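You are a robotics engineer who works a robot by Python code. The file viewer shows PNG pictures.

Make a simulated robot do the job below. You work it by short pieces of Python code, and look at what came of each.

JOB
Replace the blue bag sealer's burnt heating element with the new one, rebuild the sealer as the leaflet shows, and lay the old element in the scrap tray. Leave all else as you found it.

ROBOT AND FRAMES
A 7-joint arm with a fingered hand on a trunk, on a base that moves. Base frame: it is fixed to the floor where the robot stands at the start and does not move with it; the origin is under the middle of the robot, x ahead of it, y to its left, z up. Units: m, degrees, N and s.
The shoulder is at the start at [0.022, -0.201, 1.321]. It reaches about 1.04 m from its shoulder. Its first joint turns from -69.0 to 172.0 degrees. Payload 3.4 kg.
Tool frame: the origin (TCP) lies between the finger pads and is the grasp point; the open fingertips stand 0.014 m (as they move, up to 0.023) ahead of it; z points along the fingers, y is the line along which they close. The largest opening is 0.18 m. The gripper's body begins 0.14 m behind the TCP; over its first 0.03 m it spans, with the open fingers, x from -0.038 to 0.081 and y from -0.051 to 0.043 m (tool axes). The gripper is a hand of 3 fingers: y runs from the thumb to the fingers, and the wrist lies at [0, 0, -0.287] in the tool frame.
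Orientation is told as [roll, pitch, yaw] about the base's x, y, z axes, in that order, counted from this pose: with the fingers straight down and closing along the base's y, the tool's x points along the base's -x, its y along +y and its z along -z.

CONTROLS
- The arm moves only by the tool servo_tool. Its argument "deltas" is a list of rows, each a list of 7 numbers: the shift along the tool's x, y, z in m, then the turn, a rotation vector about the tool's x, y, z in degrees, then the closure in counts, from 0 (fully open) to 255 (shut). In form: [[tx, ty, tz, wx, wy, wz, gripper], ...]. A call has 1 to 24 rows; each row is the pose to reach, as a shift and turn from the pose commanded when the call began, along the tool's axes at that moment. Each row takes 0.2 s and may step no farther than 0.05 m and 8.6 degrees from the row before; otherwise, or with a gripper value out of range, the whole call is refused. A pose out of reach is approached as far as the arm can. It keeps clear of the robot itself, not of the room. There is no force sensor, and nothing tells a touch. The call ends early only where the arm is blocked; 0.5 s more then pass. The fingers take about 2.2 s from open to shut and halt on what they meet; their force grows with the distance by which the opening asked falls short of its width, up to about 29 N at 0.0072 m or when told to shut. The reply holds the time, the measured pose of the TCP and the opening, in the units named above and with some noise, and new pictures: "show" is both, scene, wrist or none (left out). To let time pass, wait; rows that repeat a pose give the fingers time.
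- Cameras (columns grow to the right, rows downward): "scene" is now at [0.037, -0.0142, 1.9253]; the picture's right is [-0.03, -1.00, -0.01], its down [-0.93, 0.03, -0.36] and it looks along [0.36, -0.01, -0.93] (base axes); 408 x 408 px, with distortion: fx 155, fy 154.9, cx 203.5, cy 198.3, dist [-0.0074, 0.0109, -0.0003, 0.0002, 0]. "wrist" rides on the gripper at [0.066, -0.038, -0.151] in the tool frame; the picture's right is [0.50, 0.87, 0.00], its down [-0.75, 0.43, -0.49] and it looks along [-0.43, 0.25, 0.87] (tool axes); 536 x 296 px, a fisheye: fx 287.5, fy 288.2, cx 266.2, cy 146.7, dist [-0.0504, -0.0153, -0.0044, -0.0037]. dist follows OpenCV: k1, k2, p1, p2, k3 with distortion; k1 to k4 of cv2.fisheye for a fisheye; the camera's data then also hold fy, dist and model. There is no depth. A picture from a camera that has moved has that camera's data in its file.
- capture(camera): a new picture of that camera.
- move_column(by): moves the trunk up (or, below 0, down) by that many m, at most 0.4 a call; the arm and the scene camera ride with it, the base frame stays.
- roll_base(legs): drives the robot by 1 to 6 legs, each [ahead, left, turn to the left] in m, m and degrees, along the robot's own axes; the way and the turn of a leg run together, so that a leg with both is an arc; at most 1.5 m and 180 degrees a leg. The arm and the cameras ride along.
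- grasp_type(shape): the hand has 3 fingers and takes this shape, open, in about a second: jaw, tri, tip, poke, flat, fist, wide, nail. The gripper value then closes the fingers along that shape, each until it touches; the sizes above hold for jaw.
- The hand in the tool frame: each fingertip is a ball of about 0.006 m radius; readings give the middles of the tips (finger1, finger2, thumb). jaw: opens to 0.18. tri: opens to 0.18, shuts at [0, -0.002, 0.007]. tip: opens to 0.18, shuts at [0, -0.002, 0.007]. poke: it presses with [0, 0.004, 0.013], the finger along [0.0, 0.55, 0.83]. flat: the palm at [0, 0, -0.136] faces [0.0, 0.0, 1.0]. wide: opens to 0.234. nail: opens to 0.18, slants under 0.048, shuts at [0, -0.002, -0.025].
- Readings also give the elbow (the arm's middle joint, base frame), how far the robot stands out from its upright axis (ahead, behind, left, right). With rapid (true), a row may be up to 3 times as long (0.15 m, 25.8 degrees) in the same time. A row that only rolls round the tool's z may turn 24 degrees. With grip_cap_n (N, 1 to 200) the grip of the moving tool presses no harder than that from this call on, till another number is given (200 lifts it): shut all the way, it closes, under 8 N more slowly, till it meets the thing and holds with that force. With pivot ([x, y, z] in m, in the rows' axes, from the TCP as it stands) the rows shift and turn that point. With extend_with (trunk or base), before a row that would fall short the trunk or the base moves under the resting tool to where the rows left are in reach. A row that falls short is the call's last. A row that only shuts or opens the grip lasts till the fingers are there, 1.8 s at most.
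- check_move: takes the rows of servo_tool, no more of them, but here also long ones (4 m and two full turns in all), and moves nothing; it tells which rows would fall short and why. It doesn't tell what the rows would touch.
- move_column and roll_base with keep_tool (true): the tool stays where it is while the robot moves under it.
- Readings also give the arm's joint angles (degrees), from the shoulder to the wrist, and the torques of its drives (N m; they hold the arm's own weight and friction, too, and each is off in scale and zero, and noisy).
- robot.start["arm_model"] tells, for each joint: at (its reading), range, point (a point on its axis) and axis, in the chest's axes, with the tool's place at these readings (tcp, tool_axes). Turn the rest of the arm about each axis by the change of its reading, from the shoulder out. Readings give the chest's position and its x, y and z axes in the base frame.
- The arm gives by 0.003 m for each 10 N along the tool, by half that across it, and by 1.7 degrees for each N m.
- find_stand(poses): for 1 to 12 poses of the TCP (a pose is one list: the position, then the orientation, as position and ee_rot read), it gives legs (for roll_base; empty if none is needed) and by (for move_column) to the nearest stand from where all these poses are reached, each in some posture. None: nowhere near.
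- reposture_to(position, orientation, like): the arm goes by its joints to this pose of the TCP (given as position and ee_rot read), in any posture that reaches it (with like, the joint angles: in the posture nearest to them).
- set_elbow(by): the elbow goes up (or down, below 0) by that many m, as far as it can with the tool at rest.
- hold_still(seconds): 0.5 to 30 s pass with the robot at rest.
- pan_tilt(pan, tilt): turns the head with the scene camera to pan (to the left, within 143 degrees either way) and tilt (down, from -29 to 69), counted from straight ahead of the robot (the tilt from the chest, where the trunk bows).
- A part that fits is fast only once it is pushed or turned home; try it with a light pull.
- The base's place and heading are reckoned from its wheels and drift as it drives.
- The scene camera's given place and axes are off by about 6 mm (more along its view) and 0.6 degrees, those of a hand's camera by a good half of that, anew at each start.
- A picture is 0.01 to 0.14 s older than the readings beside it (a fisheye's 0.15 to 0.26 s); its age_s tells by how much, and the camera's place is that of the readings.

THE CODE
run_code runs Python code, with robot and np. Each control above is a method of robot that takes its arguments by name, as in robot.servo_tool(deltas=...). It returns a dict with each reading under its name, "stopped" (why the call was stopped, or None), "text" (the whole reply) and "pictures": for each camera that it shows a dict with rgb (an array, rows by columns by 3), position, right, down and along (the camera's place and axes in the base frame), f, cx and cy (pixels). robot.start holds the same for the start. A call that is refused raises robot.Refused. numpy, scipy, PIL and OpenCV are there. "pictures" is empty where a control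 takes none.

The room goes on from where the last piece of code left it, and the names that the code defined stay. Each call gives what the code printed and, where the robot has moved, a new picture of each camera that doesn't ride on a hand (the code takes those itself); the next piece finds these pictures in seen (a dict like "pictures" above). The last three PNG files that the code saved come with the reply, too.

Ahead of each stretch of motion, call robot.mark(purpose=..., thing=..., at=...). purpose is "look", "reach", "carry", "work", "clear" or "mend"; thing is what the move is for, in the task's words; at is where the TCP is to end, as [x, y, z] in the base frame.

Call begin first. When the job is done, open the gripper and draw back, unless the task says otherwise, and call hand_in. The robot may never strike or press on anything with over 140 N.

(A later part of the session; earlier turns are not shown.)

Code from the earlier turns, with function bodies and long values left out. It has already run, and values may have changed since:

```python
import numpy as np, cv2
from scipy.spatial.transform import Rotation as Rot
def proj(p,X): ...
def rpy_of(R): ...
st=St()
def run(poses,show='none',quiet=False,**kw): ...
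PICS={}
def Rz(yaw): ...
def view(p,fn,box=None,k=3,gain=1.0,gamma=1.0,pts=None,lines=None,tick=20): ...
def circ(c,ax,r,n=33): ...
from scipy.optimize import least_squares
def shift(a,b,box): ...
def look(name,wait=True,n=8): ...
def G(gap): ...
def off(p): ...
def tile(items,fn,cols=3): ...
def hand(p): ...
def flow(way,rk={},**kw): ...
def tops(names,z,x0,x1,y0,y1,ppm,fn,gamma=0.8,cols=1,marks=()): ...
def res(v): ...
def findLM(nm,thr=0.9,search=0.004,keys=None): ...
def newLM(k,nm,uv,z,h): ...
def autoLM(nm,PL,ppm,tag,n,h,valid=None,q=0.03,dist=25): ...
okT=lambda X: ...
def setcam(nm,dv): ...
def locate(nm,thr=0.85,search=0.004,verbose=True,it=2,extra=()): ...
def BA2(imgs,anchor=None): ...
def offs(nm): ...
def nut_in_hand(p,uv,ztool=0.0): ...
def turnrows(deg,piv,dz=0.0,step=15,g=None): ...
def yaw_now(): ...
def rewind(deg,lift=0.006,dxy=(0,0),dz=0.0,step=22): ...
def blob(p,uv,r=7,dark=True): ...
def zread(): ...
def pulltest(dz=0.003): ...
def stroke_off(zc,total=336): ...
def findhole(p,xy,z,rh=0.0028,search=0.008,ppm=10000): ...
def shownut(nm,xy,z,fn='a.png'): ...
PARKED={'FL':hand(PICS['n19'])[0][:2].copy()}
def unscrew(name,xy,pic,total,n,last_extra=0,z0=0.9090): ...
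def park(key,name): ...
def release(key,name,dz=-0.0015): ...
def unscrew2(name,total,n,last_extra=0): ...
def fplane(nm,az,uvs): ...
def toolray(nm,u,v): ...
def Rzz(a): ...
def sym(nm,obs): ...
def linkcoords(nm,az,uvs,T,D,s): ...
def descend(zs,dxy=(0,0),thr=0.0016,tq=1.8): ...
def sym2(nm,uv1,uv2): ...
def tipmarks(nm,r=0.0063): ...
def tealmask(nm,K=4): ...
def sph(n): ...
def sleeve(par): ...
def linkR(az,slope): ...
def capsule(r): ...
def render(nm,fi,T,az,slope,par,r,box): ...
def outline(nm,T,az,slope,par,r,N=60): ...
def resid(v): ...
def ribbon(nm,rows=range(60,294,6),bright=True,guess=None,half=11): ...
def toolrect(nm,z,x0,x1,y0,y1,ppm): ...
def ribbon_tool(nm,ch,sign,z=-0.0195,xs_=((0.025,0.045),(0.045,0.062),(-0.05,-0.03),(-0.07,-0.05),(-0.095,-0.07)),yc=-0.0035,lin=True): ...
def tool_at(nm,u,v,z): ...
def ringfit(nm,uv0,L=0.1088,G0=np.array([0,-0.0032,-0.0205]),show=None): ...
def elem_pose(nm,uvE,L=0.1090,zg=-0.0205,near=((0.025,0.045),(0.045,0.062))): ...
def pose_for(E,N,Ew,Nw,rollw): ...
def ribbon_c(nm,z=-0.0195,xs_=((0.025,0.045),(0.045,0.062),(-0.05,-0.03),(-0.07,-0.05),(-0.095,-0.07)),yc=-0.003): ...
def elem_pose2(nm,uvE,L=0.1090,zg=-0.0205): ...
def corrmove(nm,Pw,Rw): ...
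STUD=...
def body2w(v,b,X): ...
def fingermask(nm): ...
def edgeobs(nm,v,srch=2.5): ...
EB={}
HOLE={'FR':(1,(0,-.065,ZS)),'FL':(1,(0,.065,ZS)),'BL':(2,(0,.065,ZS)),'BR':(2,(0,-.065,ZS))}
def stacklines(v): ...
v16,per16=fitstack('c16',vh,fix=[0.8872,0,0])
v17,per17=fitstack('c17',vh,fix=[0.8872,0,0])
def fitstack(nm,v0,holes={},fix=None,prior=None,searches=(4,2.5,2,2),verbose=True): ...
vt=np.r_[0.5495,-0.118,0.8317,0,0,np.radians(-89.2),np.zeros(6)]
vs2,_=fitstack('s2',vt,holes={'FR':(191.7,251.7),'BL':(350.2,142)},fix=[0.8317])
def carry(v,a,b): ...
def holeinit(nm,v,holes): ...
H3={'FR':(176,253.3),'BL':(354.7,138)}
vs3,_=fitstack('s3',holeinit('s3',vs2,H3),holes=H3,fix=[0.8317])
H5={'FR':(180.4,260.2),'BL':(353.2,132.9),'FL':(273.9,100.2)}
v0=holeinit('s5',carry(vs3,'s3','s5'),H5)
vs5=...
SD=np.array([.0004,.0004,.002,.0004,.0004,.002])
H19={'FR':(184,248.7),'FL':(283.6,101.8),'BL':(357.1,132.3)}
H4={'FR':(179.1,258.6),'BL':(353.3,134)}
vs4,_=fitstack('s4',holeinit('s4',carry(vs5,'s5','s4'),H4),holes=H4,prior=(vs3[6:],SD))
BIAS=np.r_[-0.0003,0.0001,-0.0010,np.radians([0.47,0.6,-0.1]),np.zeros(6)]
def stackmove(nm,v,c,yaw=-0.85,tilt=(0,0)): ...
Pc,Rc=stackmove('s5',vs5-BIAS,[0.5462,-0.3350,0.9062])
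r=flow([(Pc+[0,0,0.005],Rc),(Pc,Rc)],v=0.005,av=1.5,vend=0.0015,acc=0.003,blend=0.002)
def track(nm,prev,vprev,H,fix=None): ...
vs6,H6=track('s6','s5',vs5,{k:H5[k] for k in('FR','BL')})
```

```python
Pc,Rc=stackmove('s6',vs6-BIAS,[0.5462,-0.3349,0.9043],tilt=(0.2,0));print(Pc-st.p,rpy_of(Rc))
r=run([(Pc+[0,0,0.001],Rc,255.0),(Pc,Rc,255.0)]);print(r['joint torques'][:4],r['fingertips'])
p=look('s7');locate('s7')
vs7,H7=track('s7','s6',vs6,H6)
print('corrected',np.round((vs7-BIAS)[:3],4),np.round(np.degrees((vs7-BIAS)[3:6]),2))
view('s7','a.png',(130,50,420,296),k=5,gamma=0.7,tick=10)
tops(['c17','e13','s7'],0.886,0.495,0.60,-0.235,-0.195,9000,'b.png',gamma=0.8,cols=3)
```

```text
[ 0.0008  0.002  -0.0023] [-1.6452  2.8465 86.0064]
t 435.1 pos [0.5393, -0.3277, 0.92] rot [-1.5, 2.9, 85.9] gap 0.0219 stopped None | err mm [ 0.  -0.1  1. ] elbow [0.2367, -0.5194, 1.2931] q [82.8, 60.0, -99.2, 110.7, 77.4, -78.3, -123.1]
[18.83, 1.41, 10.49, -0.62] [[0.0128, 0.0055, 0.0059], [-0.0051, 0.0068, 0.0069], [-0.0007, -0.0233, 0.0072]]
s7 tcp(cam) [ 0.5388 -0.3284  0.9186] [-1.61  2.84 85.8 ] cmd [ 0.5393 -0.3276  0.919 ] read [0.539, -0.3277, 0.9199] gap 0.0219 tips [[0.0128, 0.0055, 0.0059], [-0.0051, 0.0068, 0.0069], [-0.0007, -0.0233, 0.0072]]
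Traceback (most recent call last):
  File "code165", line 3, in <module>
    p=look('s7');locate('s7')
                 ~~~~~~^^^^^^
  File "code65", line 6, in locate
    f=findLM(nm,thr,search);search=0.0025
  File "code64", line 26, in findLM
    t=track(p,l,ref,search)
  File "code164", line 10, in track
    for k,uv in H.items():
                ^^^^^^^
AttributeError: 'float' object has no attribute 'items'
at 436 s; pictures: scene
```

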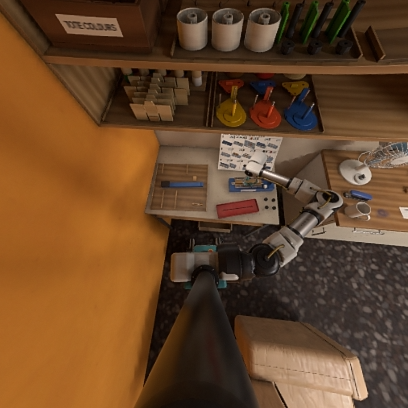

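```python
import linecache,ast
track_stack=track
found=[]
for i in range(1,140):
    src=''.join(linecache.getlines(f'code{i}'))
    if 'def track(' in src: found.append((i,src))
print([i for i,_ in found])
src=found[-1][1]
for node in ast.parse(src).body:
    if isinstance(node,ast.FunctionDef) and node.name=='track': seg=ast.get_source_segment(src,node);print(seg);exec(seg,globals())
locate('s7')
vs7,H7=track_stack('s7','s6',vs6,H6)
print('corrected',np.round((vs7-BIAS)[:3],4),np.round(np.degrees((vs7-BIAS)[3:6]),2))
view('s7','a.png',(130,50,420,296),k=5,gamma=0.7,tick=10)
tops(['c17','e13','s7'],0.886,0.495,0.60,-0.235,-0.195,9000,'b.png',gamma=0.8,cols=3)
```

```text
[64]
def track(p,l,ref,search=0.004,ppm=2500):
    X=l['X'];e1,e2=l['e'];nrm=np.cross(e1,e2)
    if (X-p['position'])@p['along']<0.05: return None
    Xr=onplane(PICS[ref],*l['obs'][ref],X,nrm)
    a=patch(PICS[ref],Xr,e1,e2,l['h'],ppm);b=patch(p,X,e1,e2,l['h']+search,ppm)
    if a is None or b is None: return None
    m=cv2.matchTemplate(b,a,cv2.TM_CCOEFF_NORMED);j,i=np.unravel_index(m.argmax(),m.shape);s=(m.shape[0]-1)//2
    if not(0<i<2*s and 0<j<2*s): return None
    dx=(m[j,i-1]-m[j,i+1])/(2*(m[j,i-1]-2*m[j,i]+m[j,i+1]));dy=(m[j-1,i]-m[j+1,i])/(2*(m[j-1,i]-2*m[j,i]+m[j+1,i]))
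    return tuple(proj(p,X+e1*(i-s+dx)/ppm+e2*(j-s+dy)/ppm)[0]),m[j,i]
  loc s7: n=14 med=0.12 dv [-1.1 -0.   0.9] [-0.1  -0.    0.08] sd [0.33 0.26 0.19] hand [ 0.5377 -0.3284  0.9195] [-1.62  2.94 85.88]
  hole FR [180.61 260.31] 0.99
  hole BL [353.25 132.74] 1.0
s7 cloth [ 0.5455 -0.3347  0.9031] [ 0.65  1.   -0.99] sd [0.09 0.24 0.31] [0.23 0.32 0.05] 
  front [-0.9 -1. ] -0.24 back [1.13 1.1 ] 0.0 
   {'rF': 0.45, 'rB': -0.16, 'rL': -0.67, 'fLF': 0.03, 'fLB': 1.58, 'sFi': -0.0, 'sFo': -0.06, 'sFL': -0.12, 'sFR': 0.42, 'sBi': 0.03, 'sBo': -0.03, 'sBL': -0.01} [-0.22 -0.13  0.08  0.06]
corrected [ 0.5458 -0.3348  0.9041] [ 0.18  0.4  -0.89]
at 436 s; pictures: a.png, b.png
```

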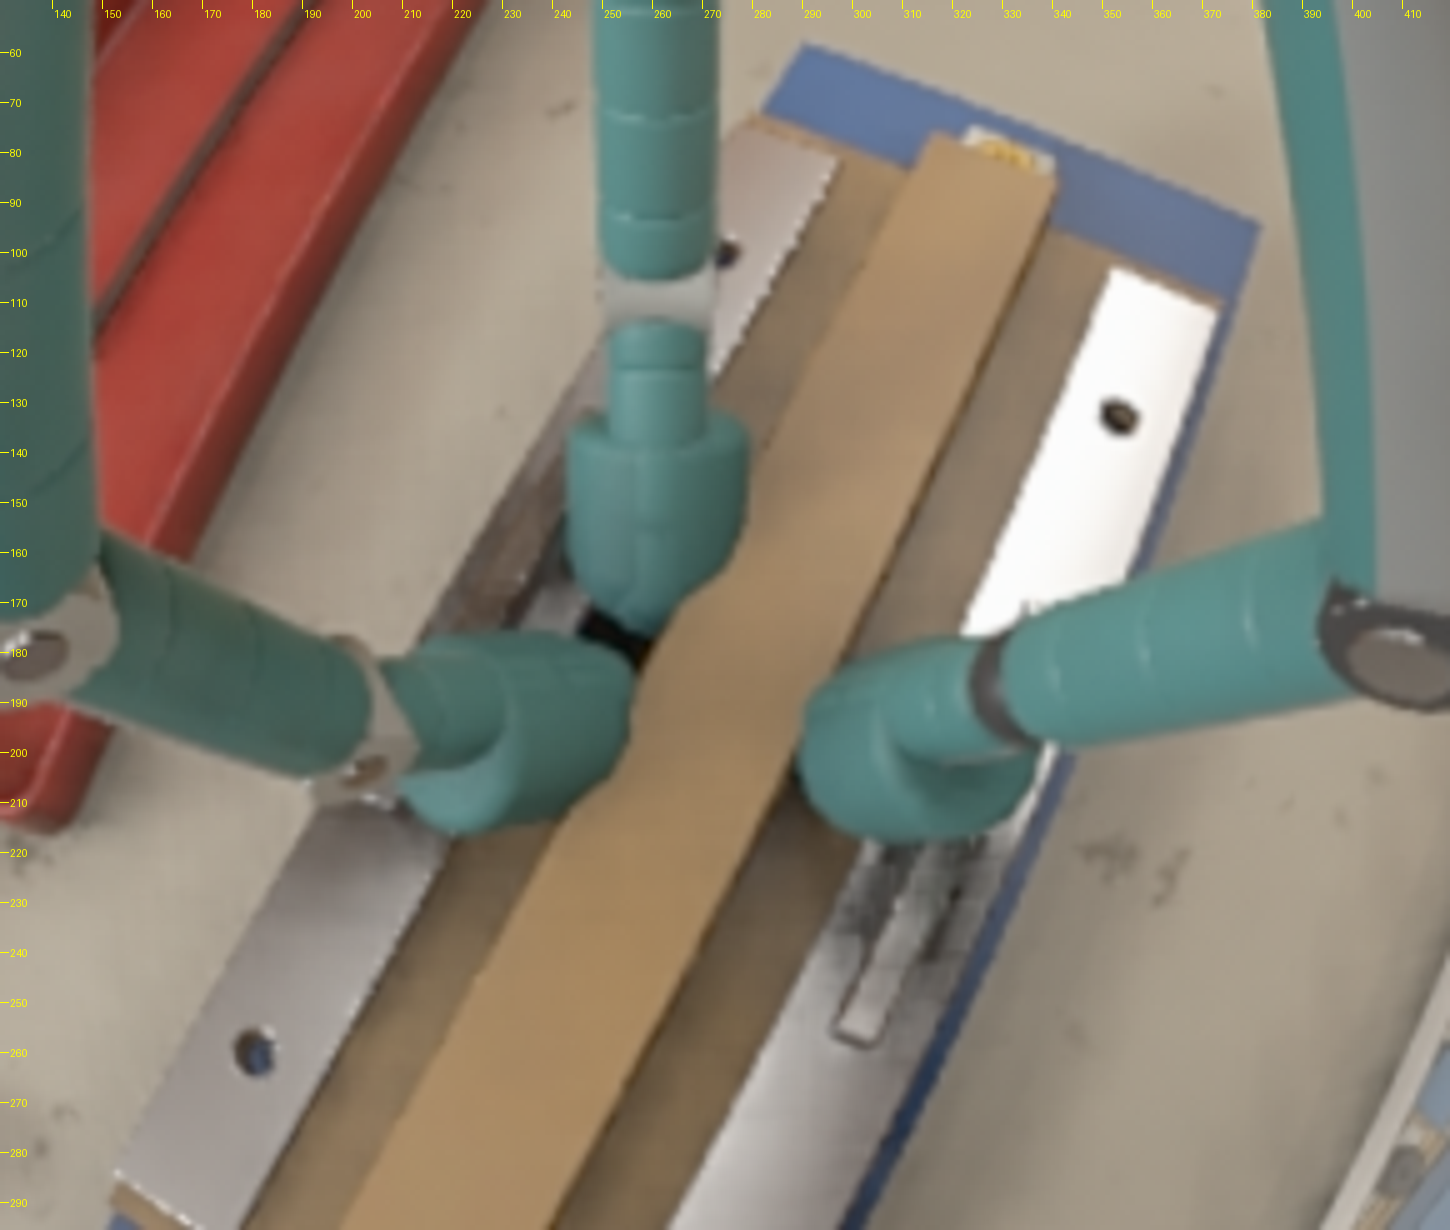

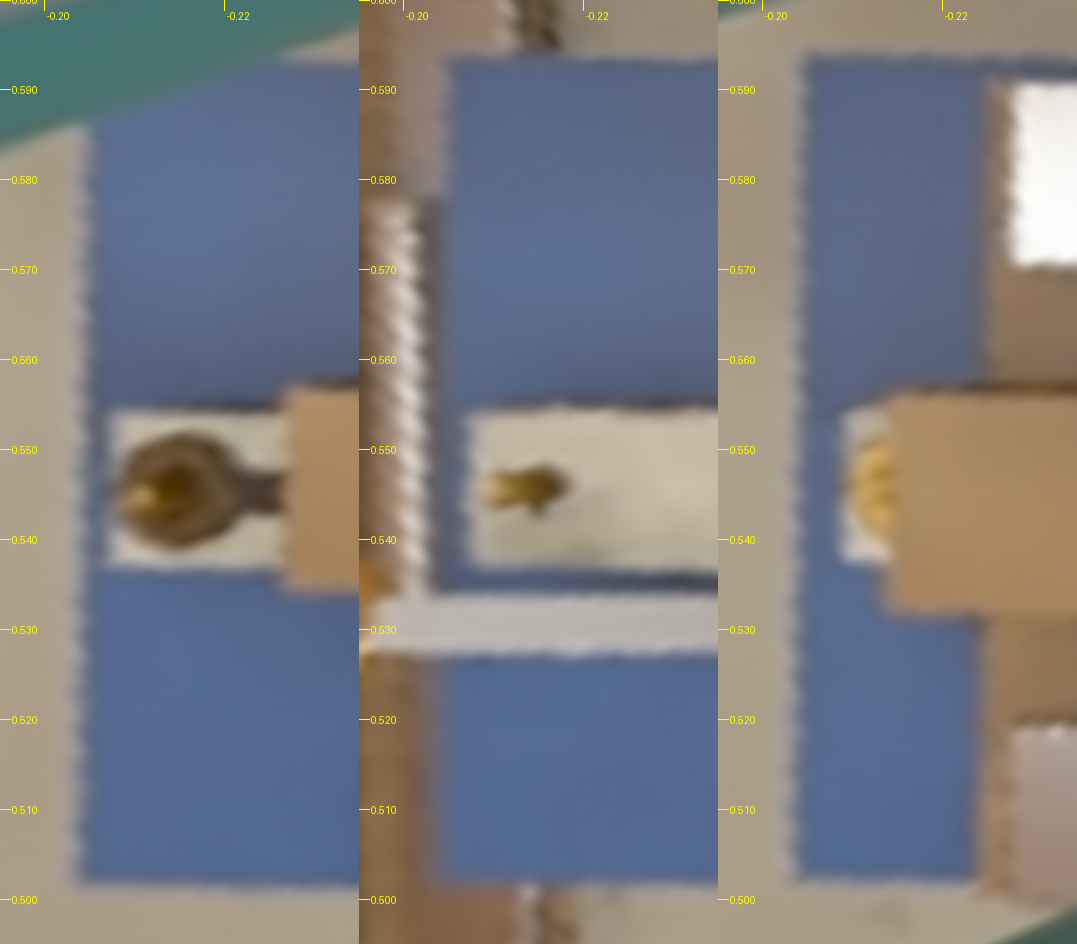

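```python
import inspect
print(STUD,PARKED)
from PIL import Image
Image.fromarray(np.clip(PICS['s7']['rgb'],0,255).astype(np.uint8)).resize((1608,888),Image.LANCZOS).save('cur.png')
```

```text
{'BL': array([ 0.5778, -0.2703]), 'FL': array([ 0.5159, -0.2696]), 'FR': array([ 0.5139, -0.3993]), 'BR': array([ 0.5758, -0.4002])} {'FL': array([ 0.371 , -0.4643]), 'BL': array([ 0.3632, -0.5194]), 'FR': array([ 0.4315, -0.4704]), 'BR': array([ 0.4242, -0.5248])}
at 436 s; pictures: cur.png
```

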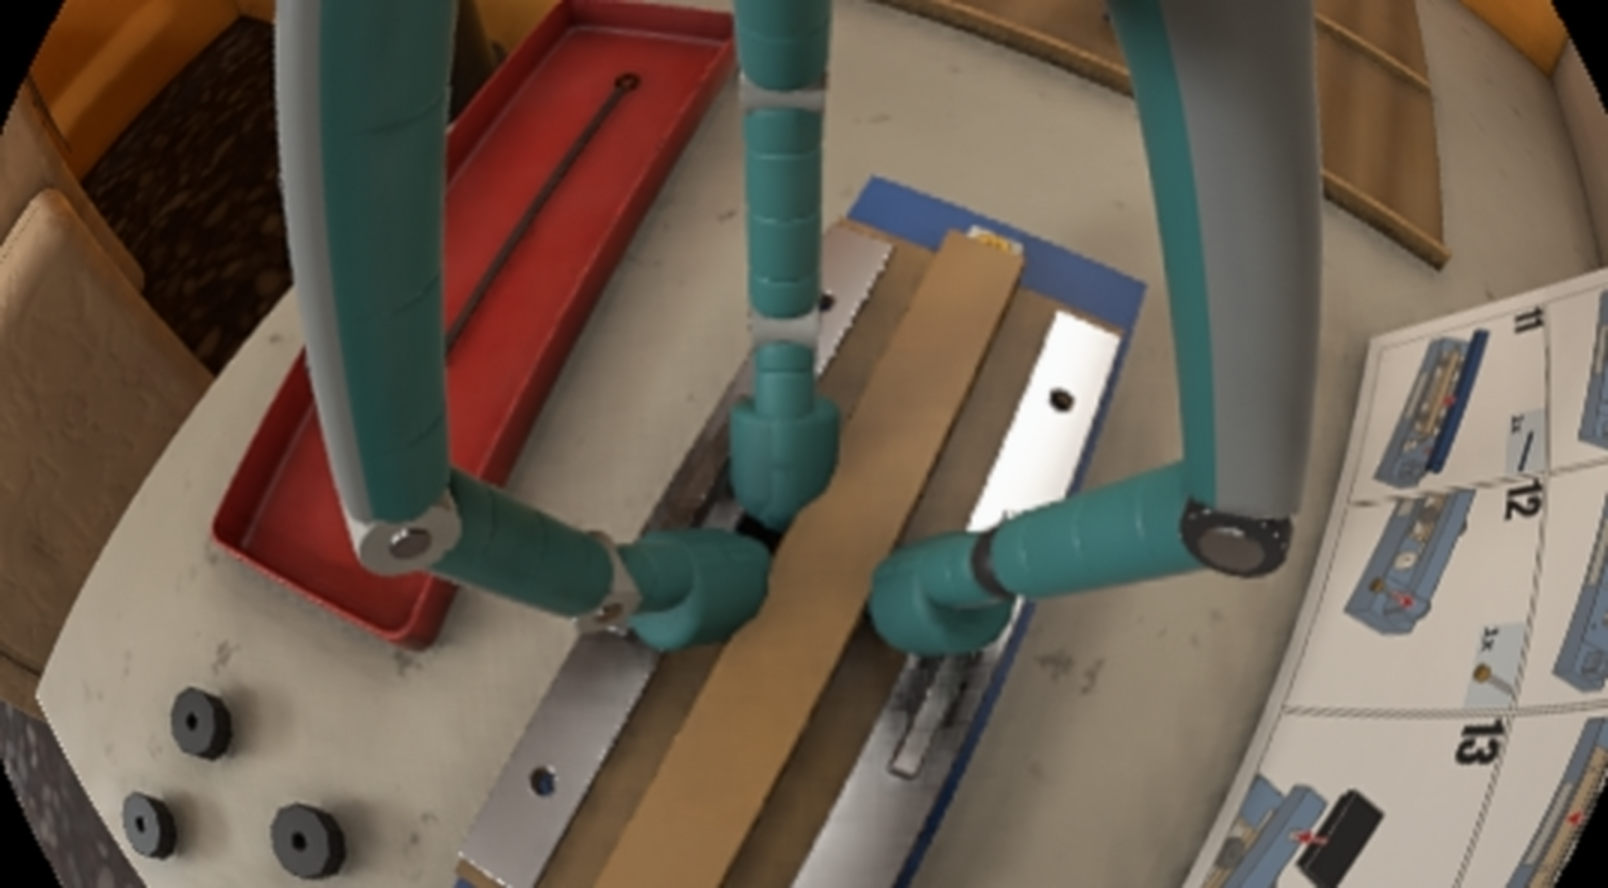

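```python
robot.mark(purpose='carry',thing='cloth with both clamp strips',at=[0.5396,-0.3276,0.9025])
p0=st.p.copy()
r=run([(p0+[0.0003,0,-0.0005],st.R,255),(p0+[0.0003,0,-0.0015],st.R,255),(p0+[0.0003,0,-0.0028],st.R,255),(p0+[0.0003,0,-0.004],st.R,255)])
print(r['joint torques'],r['fingertips'])
look('s8');locate('s8')
vs8,H8=track_stack('s8','s7',vs7,H7)
print('minus bias',np.round((vs8-BIAS)[:3],4),np.round(np.degrees((vs8-BIAS)[3:6]),2))
Image.fromarray(np.clip(PICS['s8']['rgb'],0,255).astype(np.uint8)).resize((1608,888),Image.LANCZOS).save('cur.png')
```

```text
t 436.7 pos [0.5388, -0.3275, 0.916] rot [-1.4, 2.9, 85.8] gap 0.0219 stopped None | err mm [-0.8  0.1  1. ] elbow [0.241, -0.5172, 1.2922] q [82.3, 59.8, -99.3, 110.4, 77.0, -78.0, -123.0]
[19.04, 1.55, 10.4, -0.2, -1.19, 0.01, 0.03] [[0.0128, 0.0055, 0.0059], [-0.0051, 0.0068, 0.0069], [-0.0007, -0.0233, 0.0072]]
s8 tcp(cam) [ 0.5379 -0.3278  0.9154] [-1.55  2.92 85.92] cmd [ 0.5396 -0.3276  0.915 ] read [0.5389, -0.3273, 0.9159] gap 0.0219 tips [[0.0128, 0.0055, 0.0059], [-0.0051, 0.0068, 0.0069], [-0.0007, -0.0233, 0.0072]]
  loc s8: n=16 med=0.16 dv [-0.2 -0.5 -0.4] [-0.04 -0.06 -0.04] sd [0.29 0.23 0.19] hand [ 0.5378 -0.3283  0.915 ] [-1.61  2.96 85.87]
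  hole FR [180.48 260.67] 0.8
  hole BL [354.08 131.93] 0.95
s8 cloth [ 0.5457 -0.3345  0.8987] [ 1.1   0.81 -0.93] sd [0.09 0.24 0.28] [0.22 0.31 0.05] 
  front [-0.89 -1.15] -0.22 back [1.07 1.25] -0.03 
   {'rF': 0.29, 'rB': -0.1, 'rL': -0.2, 'fLF': 0.01, 'fLB': 1.63, 'sFi': 0.01, 'sFo': 0.04, 'sFL': -0.13, 'sFR': 0.06, 'sBi': 0.01, 'sBo': -0.06, 'sBL': 0.23} [ 0.22 -0.04 -0.43  0.12]
minus bias [ 0.546  -0.3346  0.8997] [ 0.63  0.21 -0.83]
at 437 s; pictures: scene, cur.png
```

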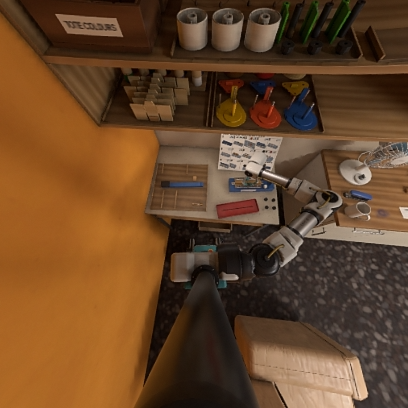

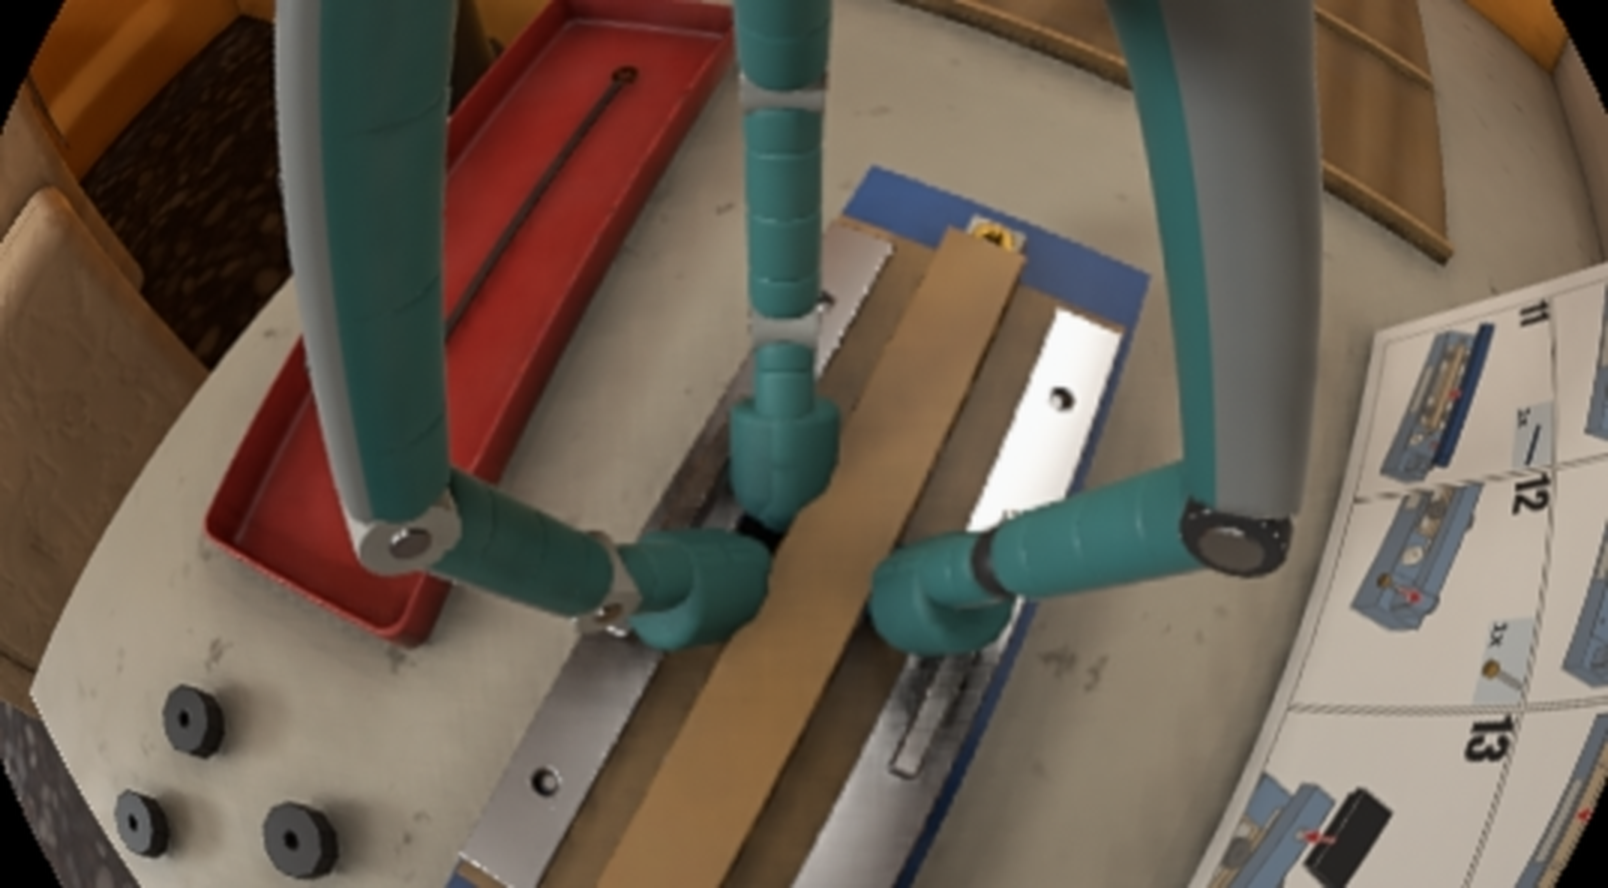

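```python
tile([(n,b,14,{}) for n in ('s7','s8') for b in [(165,245,197,277),(338,117,370,149),(260,85,292,117)]],'a.png',3)
```

```text
at 437 s; pictures: a.png
```

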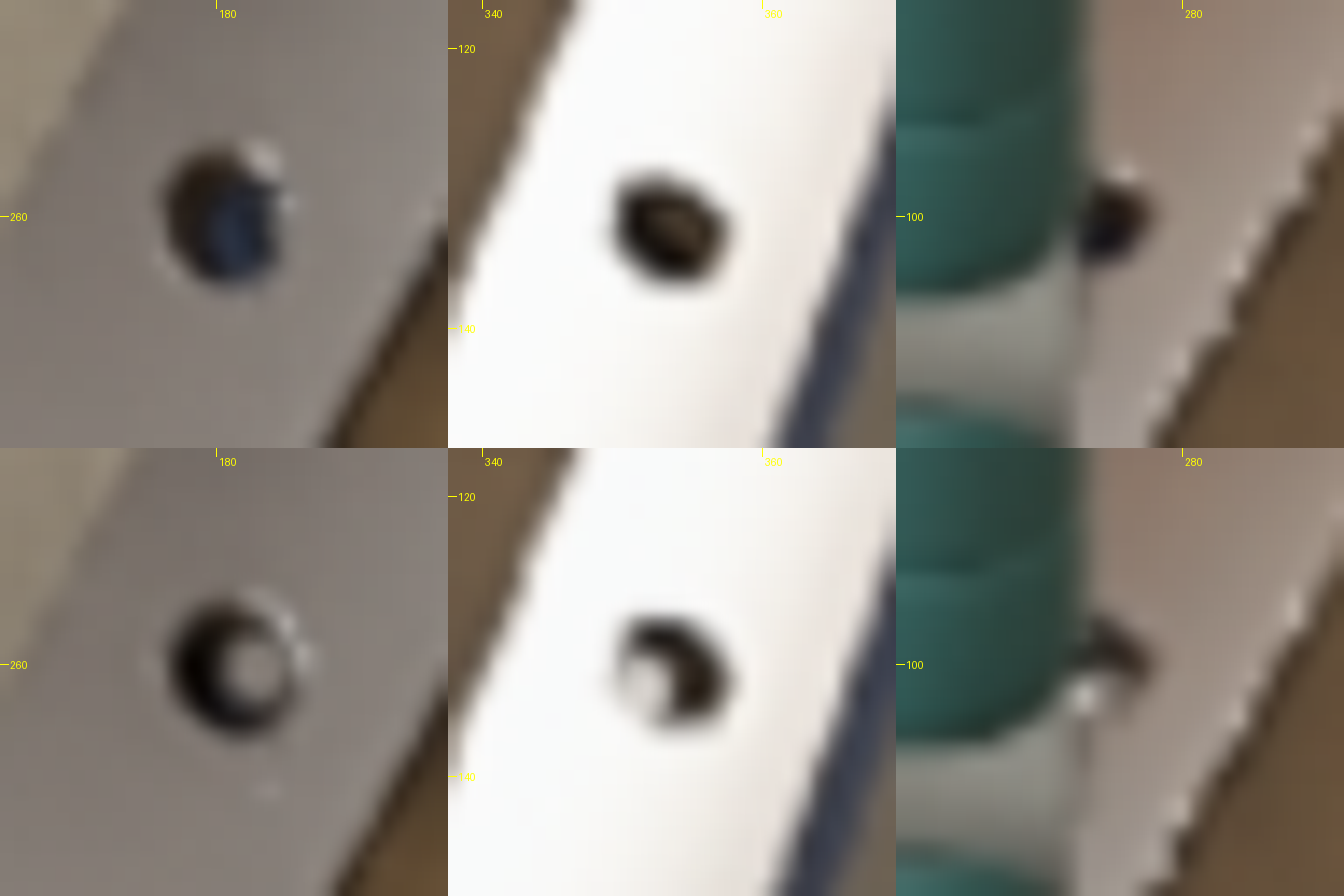

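```python
p0=st.p.copy()
r=run([(p0+[0,0,-dz],st.R,255) for dz in (0.001,0.0025,0.0045,0.006)])
print(r['joint torques'],r['fingertips'])
look('s9');locate('s9')
vs9,_=fitstack('s9',carry(vs8,'s8','s9'),prior=(vs8[6:],SD))
print('minus bias',np.round((vs9-BIAS)[:3],4),np.round(np.degrees((vs9-BIAS)[3:6]),2))
Image.fromarray(np.clip(PICS['s9']['rgb'],0,255).astype(np.uint8)).resize((1608,888),Image.LANCZOS).save('cur.png')
```

```text
t 438.1 pos [0.5381, -0.3278, 0.9111] rot [-1.4, 2.9, 85.8] gap 0.021 stopped None | err mm [-1.5 -0.2  2.1] elbow [0.2406, -0.518, 1.2893] q [81.9, 59.6, -99.5, 110.2, 76.7, -77.6, -122.9]
[19.01, 2.44, 10.8, 0.27, -1.21, 0.04, 0.0] [[0.0128, 0.0055, 0.0059], [-0.005, 0.0071, 0.0085], [-0.0007, -0.0233, 0.0072]]
s9 tcp(cam) [ 0.5387 -0.3274  0.9111] [-1.61  2.92 85.8 ] cmd [ 0.5396 -0.3276  0.909 ] read [0.5378, -0.3278, 0.9109] gap 0.021 tips [[0.0128, 0.0055, 0.0059], [-0.005, 0.0056, 0.0084], [-0.0007, -0.0233, 0.0072]]
  loc s9: n=12 med=0.11 dv [-1.   0.1 -0.8] [-0.03  0.    0.07] sd [0.3  0.23 0.2 ] hand [ 0.5377 -0.3273  0.9103] [-1.61  2.96 85.87]
s9 cloth [ 0.5454 -0.3333  0.8938] [ 0.11  0.89 -0.93] sd [0.1  0.35 0.32] [0.32 0.38 0.06] 
  front [-0.99 -1.17] -0.29 back [1.1  1.59] -0.06 
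   {'rF': 0.4, 'rB': -0.16, 'rL': -0.63, 'fLF': 0.13, 'fLB': 1.03, 'sFi': 1.22, 'sFo': -0.12, 'sFL': -0.13, 'sFR': 0.06, 'sBi': -0.01, 'sBo': 0.04, 'sBL': -0.08} []
minus bias [ 0.5457 -0.3334  0.8948] [-0.36  0.29 -0.83]
at 439 s; pictures: scene, cur.png
```

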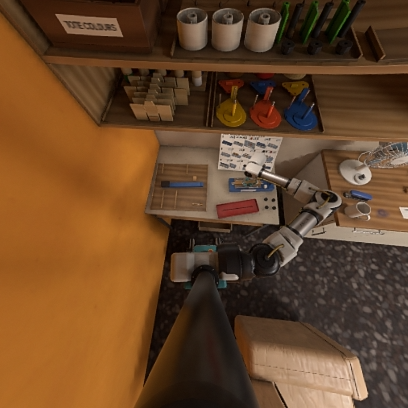

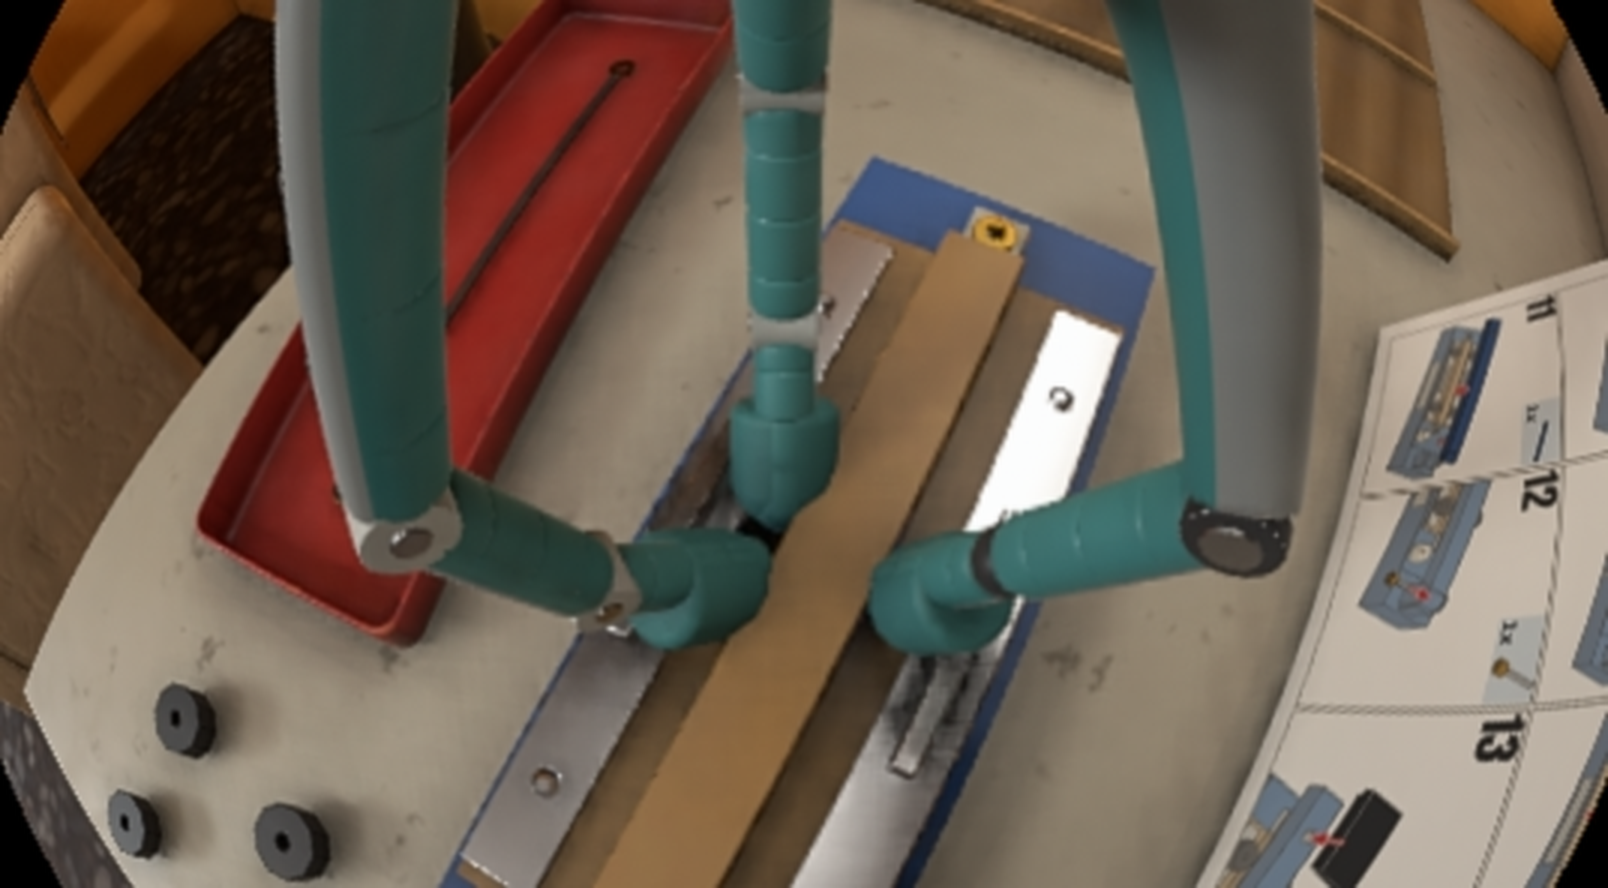

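```python
p0=st.p.copy()
r=run([(p0+[0.0004,-0.0005,-0.0015],st.R,255),(p0+[0.0006,-0.0008,-0.004],st.R,255),(p0+[0.0006,-0.0008,-0.006],st.R,255),(p0+[0.0006,-0.0008,-0.0075],st.R,255)])
print(r['joint torques'],r['fingertips'])
look('s10');locate('s10')
vs10,_=fitstack('s10',carry(vs9,'s9','s10'),prior=(vs9[6:],SD))
print('minus bias',np.round((vs10-BIAS)[:3],4),np.round(np.degrees((vs10-BIAS)[3:6]),2))
Image.fromarray(np.clip(PICS['s10']['rgb'],0,255).astype(np.uint8)).resize((1608,888),Image.LANCZOS).save('cur.png')
```

```text
t 439.8 pos [0.5394, -0.3264, 0.9028] rot [-1.5, 2.9, 85.9] gap 0.021 stopped None | err mm [-0.8  2.   1.3] elbow [0.2413, -0.5169, 1.2849] q [81.1, 59.3, -99.6, 109.4, 76.1, -76.8, -123.2]
[19.41, 2.37, 10.68, -0.15, -1.47, 0.17, 0.04] [[0.0128, 0.0055, 0.0059], [-0.0047, 0.0076, 0.0076], [-0.0007, -0.0233, 0.0072]]
s10 tcp(cam) [ 0.5387 -0.3282  0.9036] [-1.42  2.83 85.99] cmd [ 0.5402 -0.3284  0.9015] read [0.5393, -0.3264, 0.9028] gap 0.021 tips [[0.0128, 0.0055, 0.0059], [-0.0047, 0.0076, 0.0076], [-0.0007, -0.0233, 0.0072]]
  loc s10: n=12 med=0.13 dv [ 0.4 -0.1 -0.9] [-0.06 -0.07 -0.07] sd [0.29 0.22 0.2 ] hand [ 0.5391 -0.3284  0.9028] [-1.49  2.88 85.92]
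s10 cloth [ 0.5463 -0.3349  0.8857] [ 0.75  1.57 -0.81] sd [0.09 0.34 0.29] [0.28 0.33 0.05] 
  front [-0.64 -1.1 ] -0.22 back [0.65 1.29] -0.01 
   {'rF': 0.58, 'rB': -0.04, 'rL': -0.25, 'fLF': 0.11, 'fLB': 1.52, 'sFi': -0.05, 'sFo': 0.1, 'sFL': -0.15, 'sFR': 0.19, 'sBi': 0.01, 'sBo': -0.06, 'sBL': 0.05} []
minus bias [ 0.5466 -0.335   0.8867] [ 0.28  0.97 -0.71]
at 440 s; pictures: scene, cur.png
```

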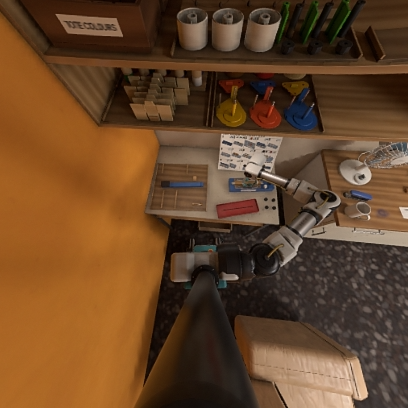

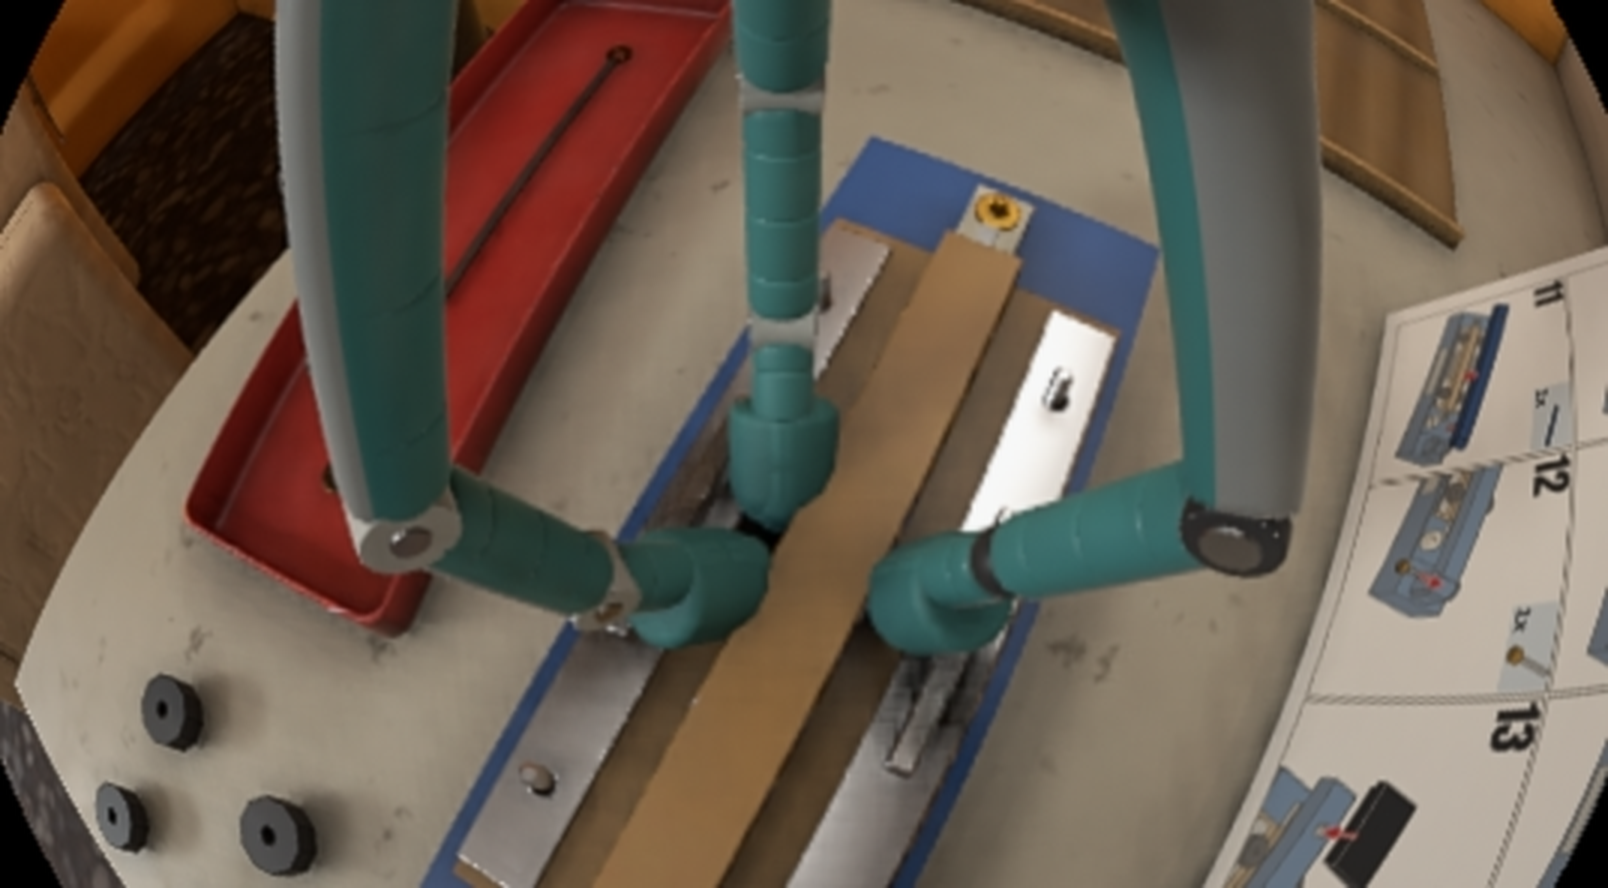

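```python
robot.mark(purpose='work',thing='cloth with both clamp strips',at=[0.5402,-0.3284,0.9000])
p0=st.p.copy()
r=run([(p0+[0,0,-0.001],st.R,255),(p0+[0,0,-0.002],st.R,255),(p0+[0,0,-0.002],st.R,255)])
print(r['joint torques'],r['fingertips'])
robot.mark(purpose='clear',thing='cloth with both clamp strips',at=[0.535,-0.34,0.955])
r=run([(p0+[0.0005,0,0.0],st.R,G(0.033)),(p0+[0.0012,0,0.0005],st.R,G(0.033))])
print(r['joint torques'],r['fingertips'])
flow([(st.p+[0,0,0.02],None),((0.535,-0.345,0.955),Rz(75))],v=0.025,acc=0.008,blend=0.015)
look('s11');locate('s11')
Image.fromarray(np.clip(PICS['s11']['rgb'],0,255).astype(np.uint8)).resize((1608,888),Image.LANCZOS).save('cur.png')
tops(['s11'],0.890,0.48,0.61,-0.50,-0.19,5000,'a.png',marks=[(*v,0.003) for v in STUD.values()])
```

```text
t 441.0 pos [0.5393, -0.3265, 0.9026] rot [-1.5, 2.8, 85.9] gap 0.0209 stopped None | err mm [-0.9  1.9  3.1] elbow [0.2413, -0.5169, 1.2849] q [81.0, 59.3, -99.6, 109.4, 76.1, -76.7, -123.3]
[17.59, 3.4, 9.46, -1.8, -1.34, -0.12, -0.06] [[0.0128, 0.0055, 0.0059], [-0.0047, 0.0076, 0.0076], [-0.0007, -0.0233, 0.0072]]
t 442.0 pos [0.5412, -0.3286, 0.9028] rot [-1.4, 2.9, 85.8] gap 0.0309 stopped None | err mm [-0.2 -0.2  0.8] elbow [0.2413, -0.5169, 1.2849] q [81.1, 59.3, -99.6, 109.3, 76.1, -76.8, -123.3]
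[19.01, 1.5, 9.87, -0.02, -1.09, 0.13, 0.0] [[0.018, 0.0106, 0.0068], [-0.0118, 0.0096, 0.0078], [0.0002, -0.0262, 0.0067]]
t 443.4 pos [0.5339, -0.3439, 0.9563] rot [0.0, -0.2, 75.1] gap 0.0346 stopped None | err mm [-1.1  1.1  1.3] elbow [0.2225, -0.5307, 1.3055] q [84.4, 63.3, -95.1, 110.2, 83.5, -81.1, -117.5]
s11 tcp(cam) [ 0.5353 -0.346   0.9562] [-0.07 -0.22 75.08] cmd [ 0.535 -0.345  0.955] read [0.5339, -0.3437, 0.9564] gap 0.0346 tips [[0.0189, 0.0112, 0.0079], [-0.0201, 0.012, 0.0065], [-0.0003, -0.0235, 0.007]]
  loc s11: n=15 med=0.19 dv [-1.4  0.2 -0.5] [-0.09 -0.03  0.02] sd [0.31 0.21 0.23] hand [ 0.5339 -0.3458  0.9557] [-0.12 -0.14 75.11]
at 444 s; pictures: scene, cur.png, a.png
```

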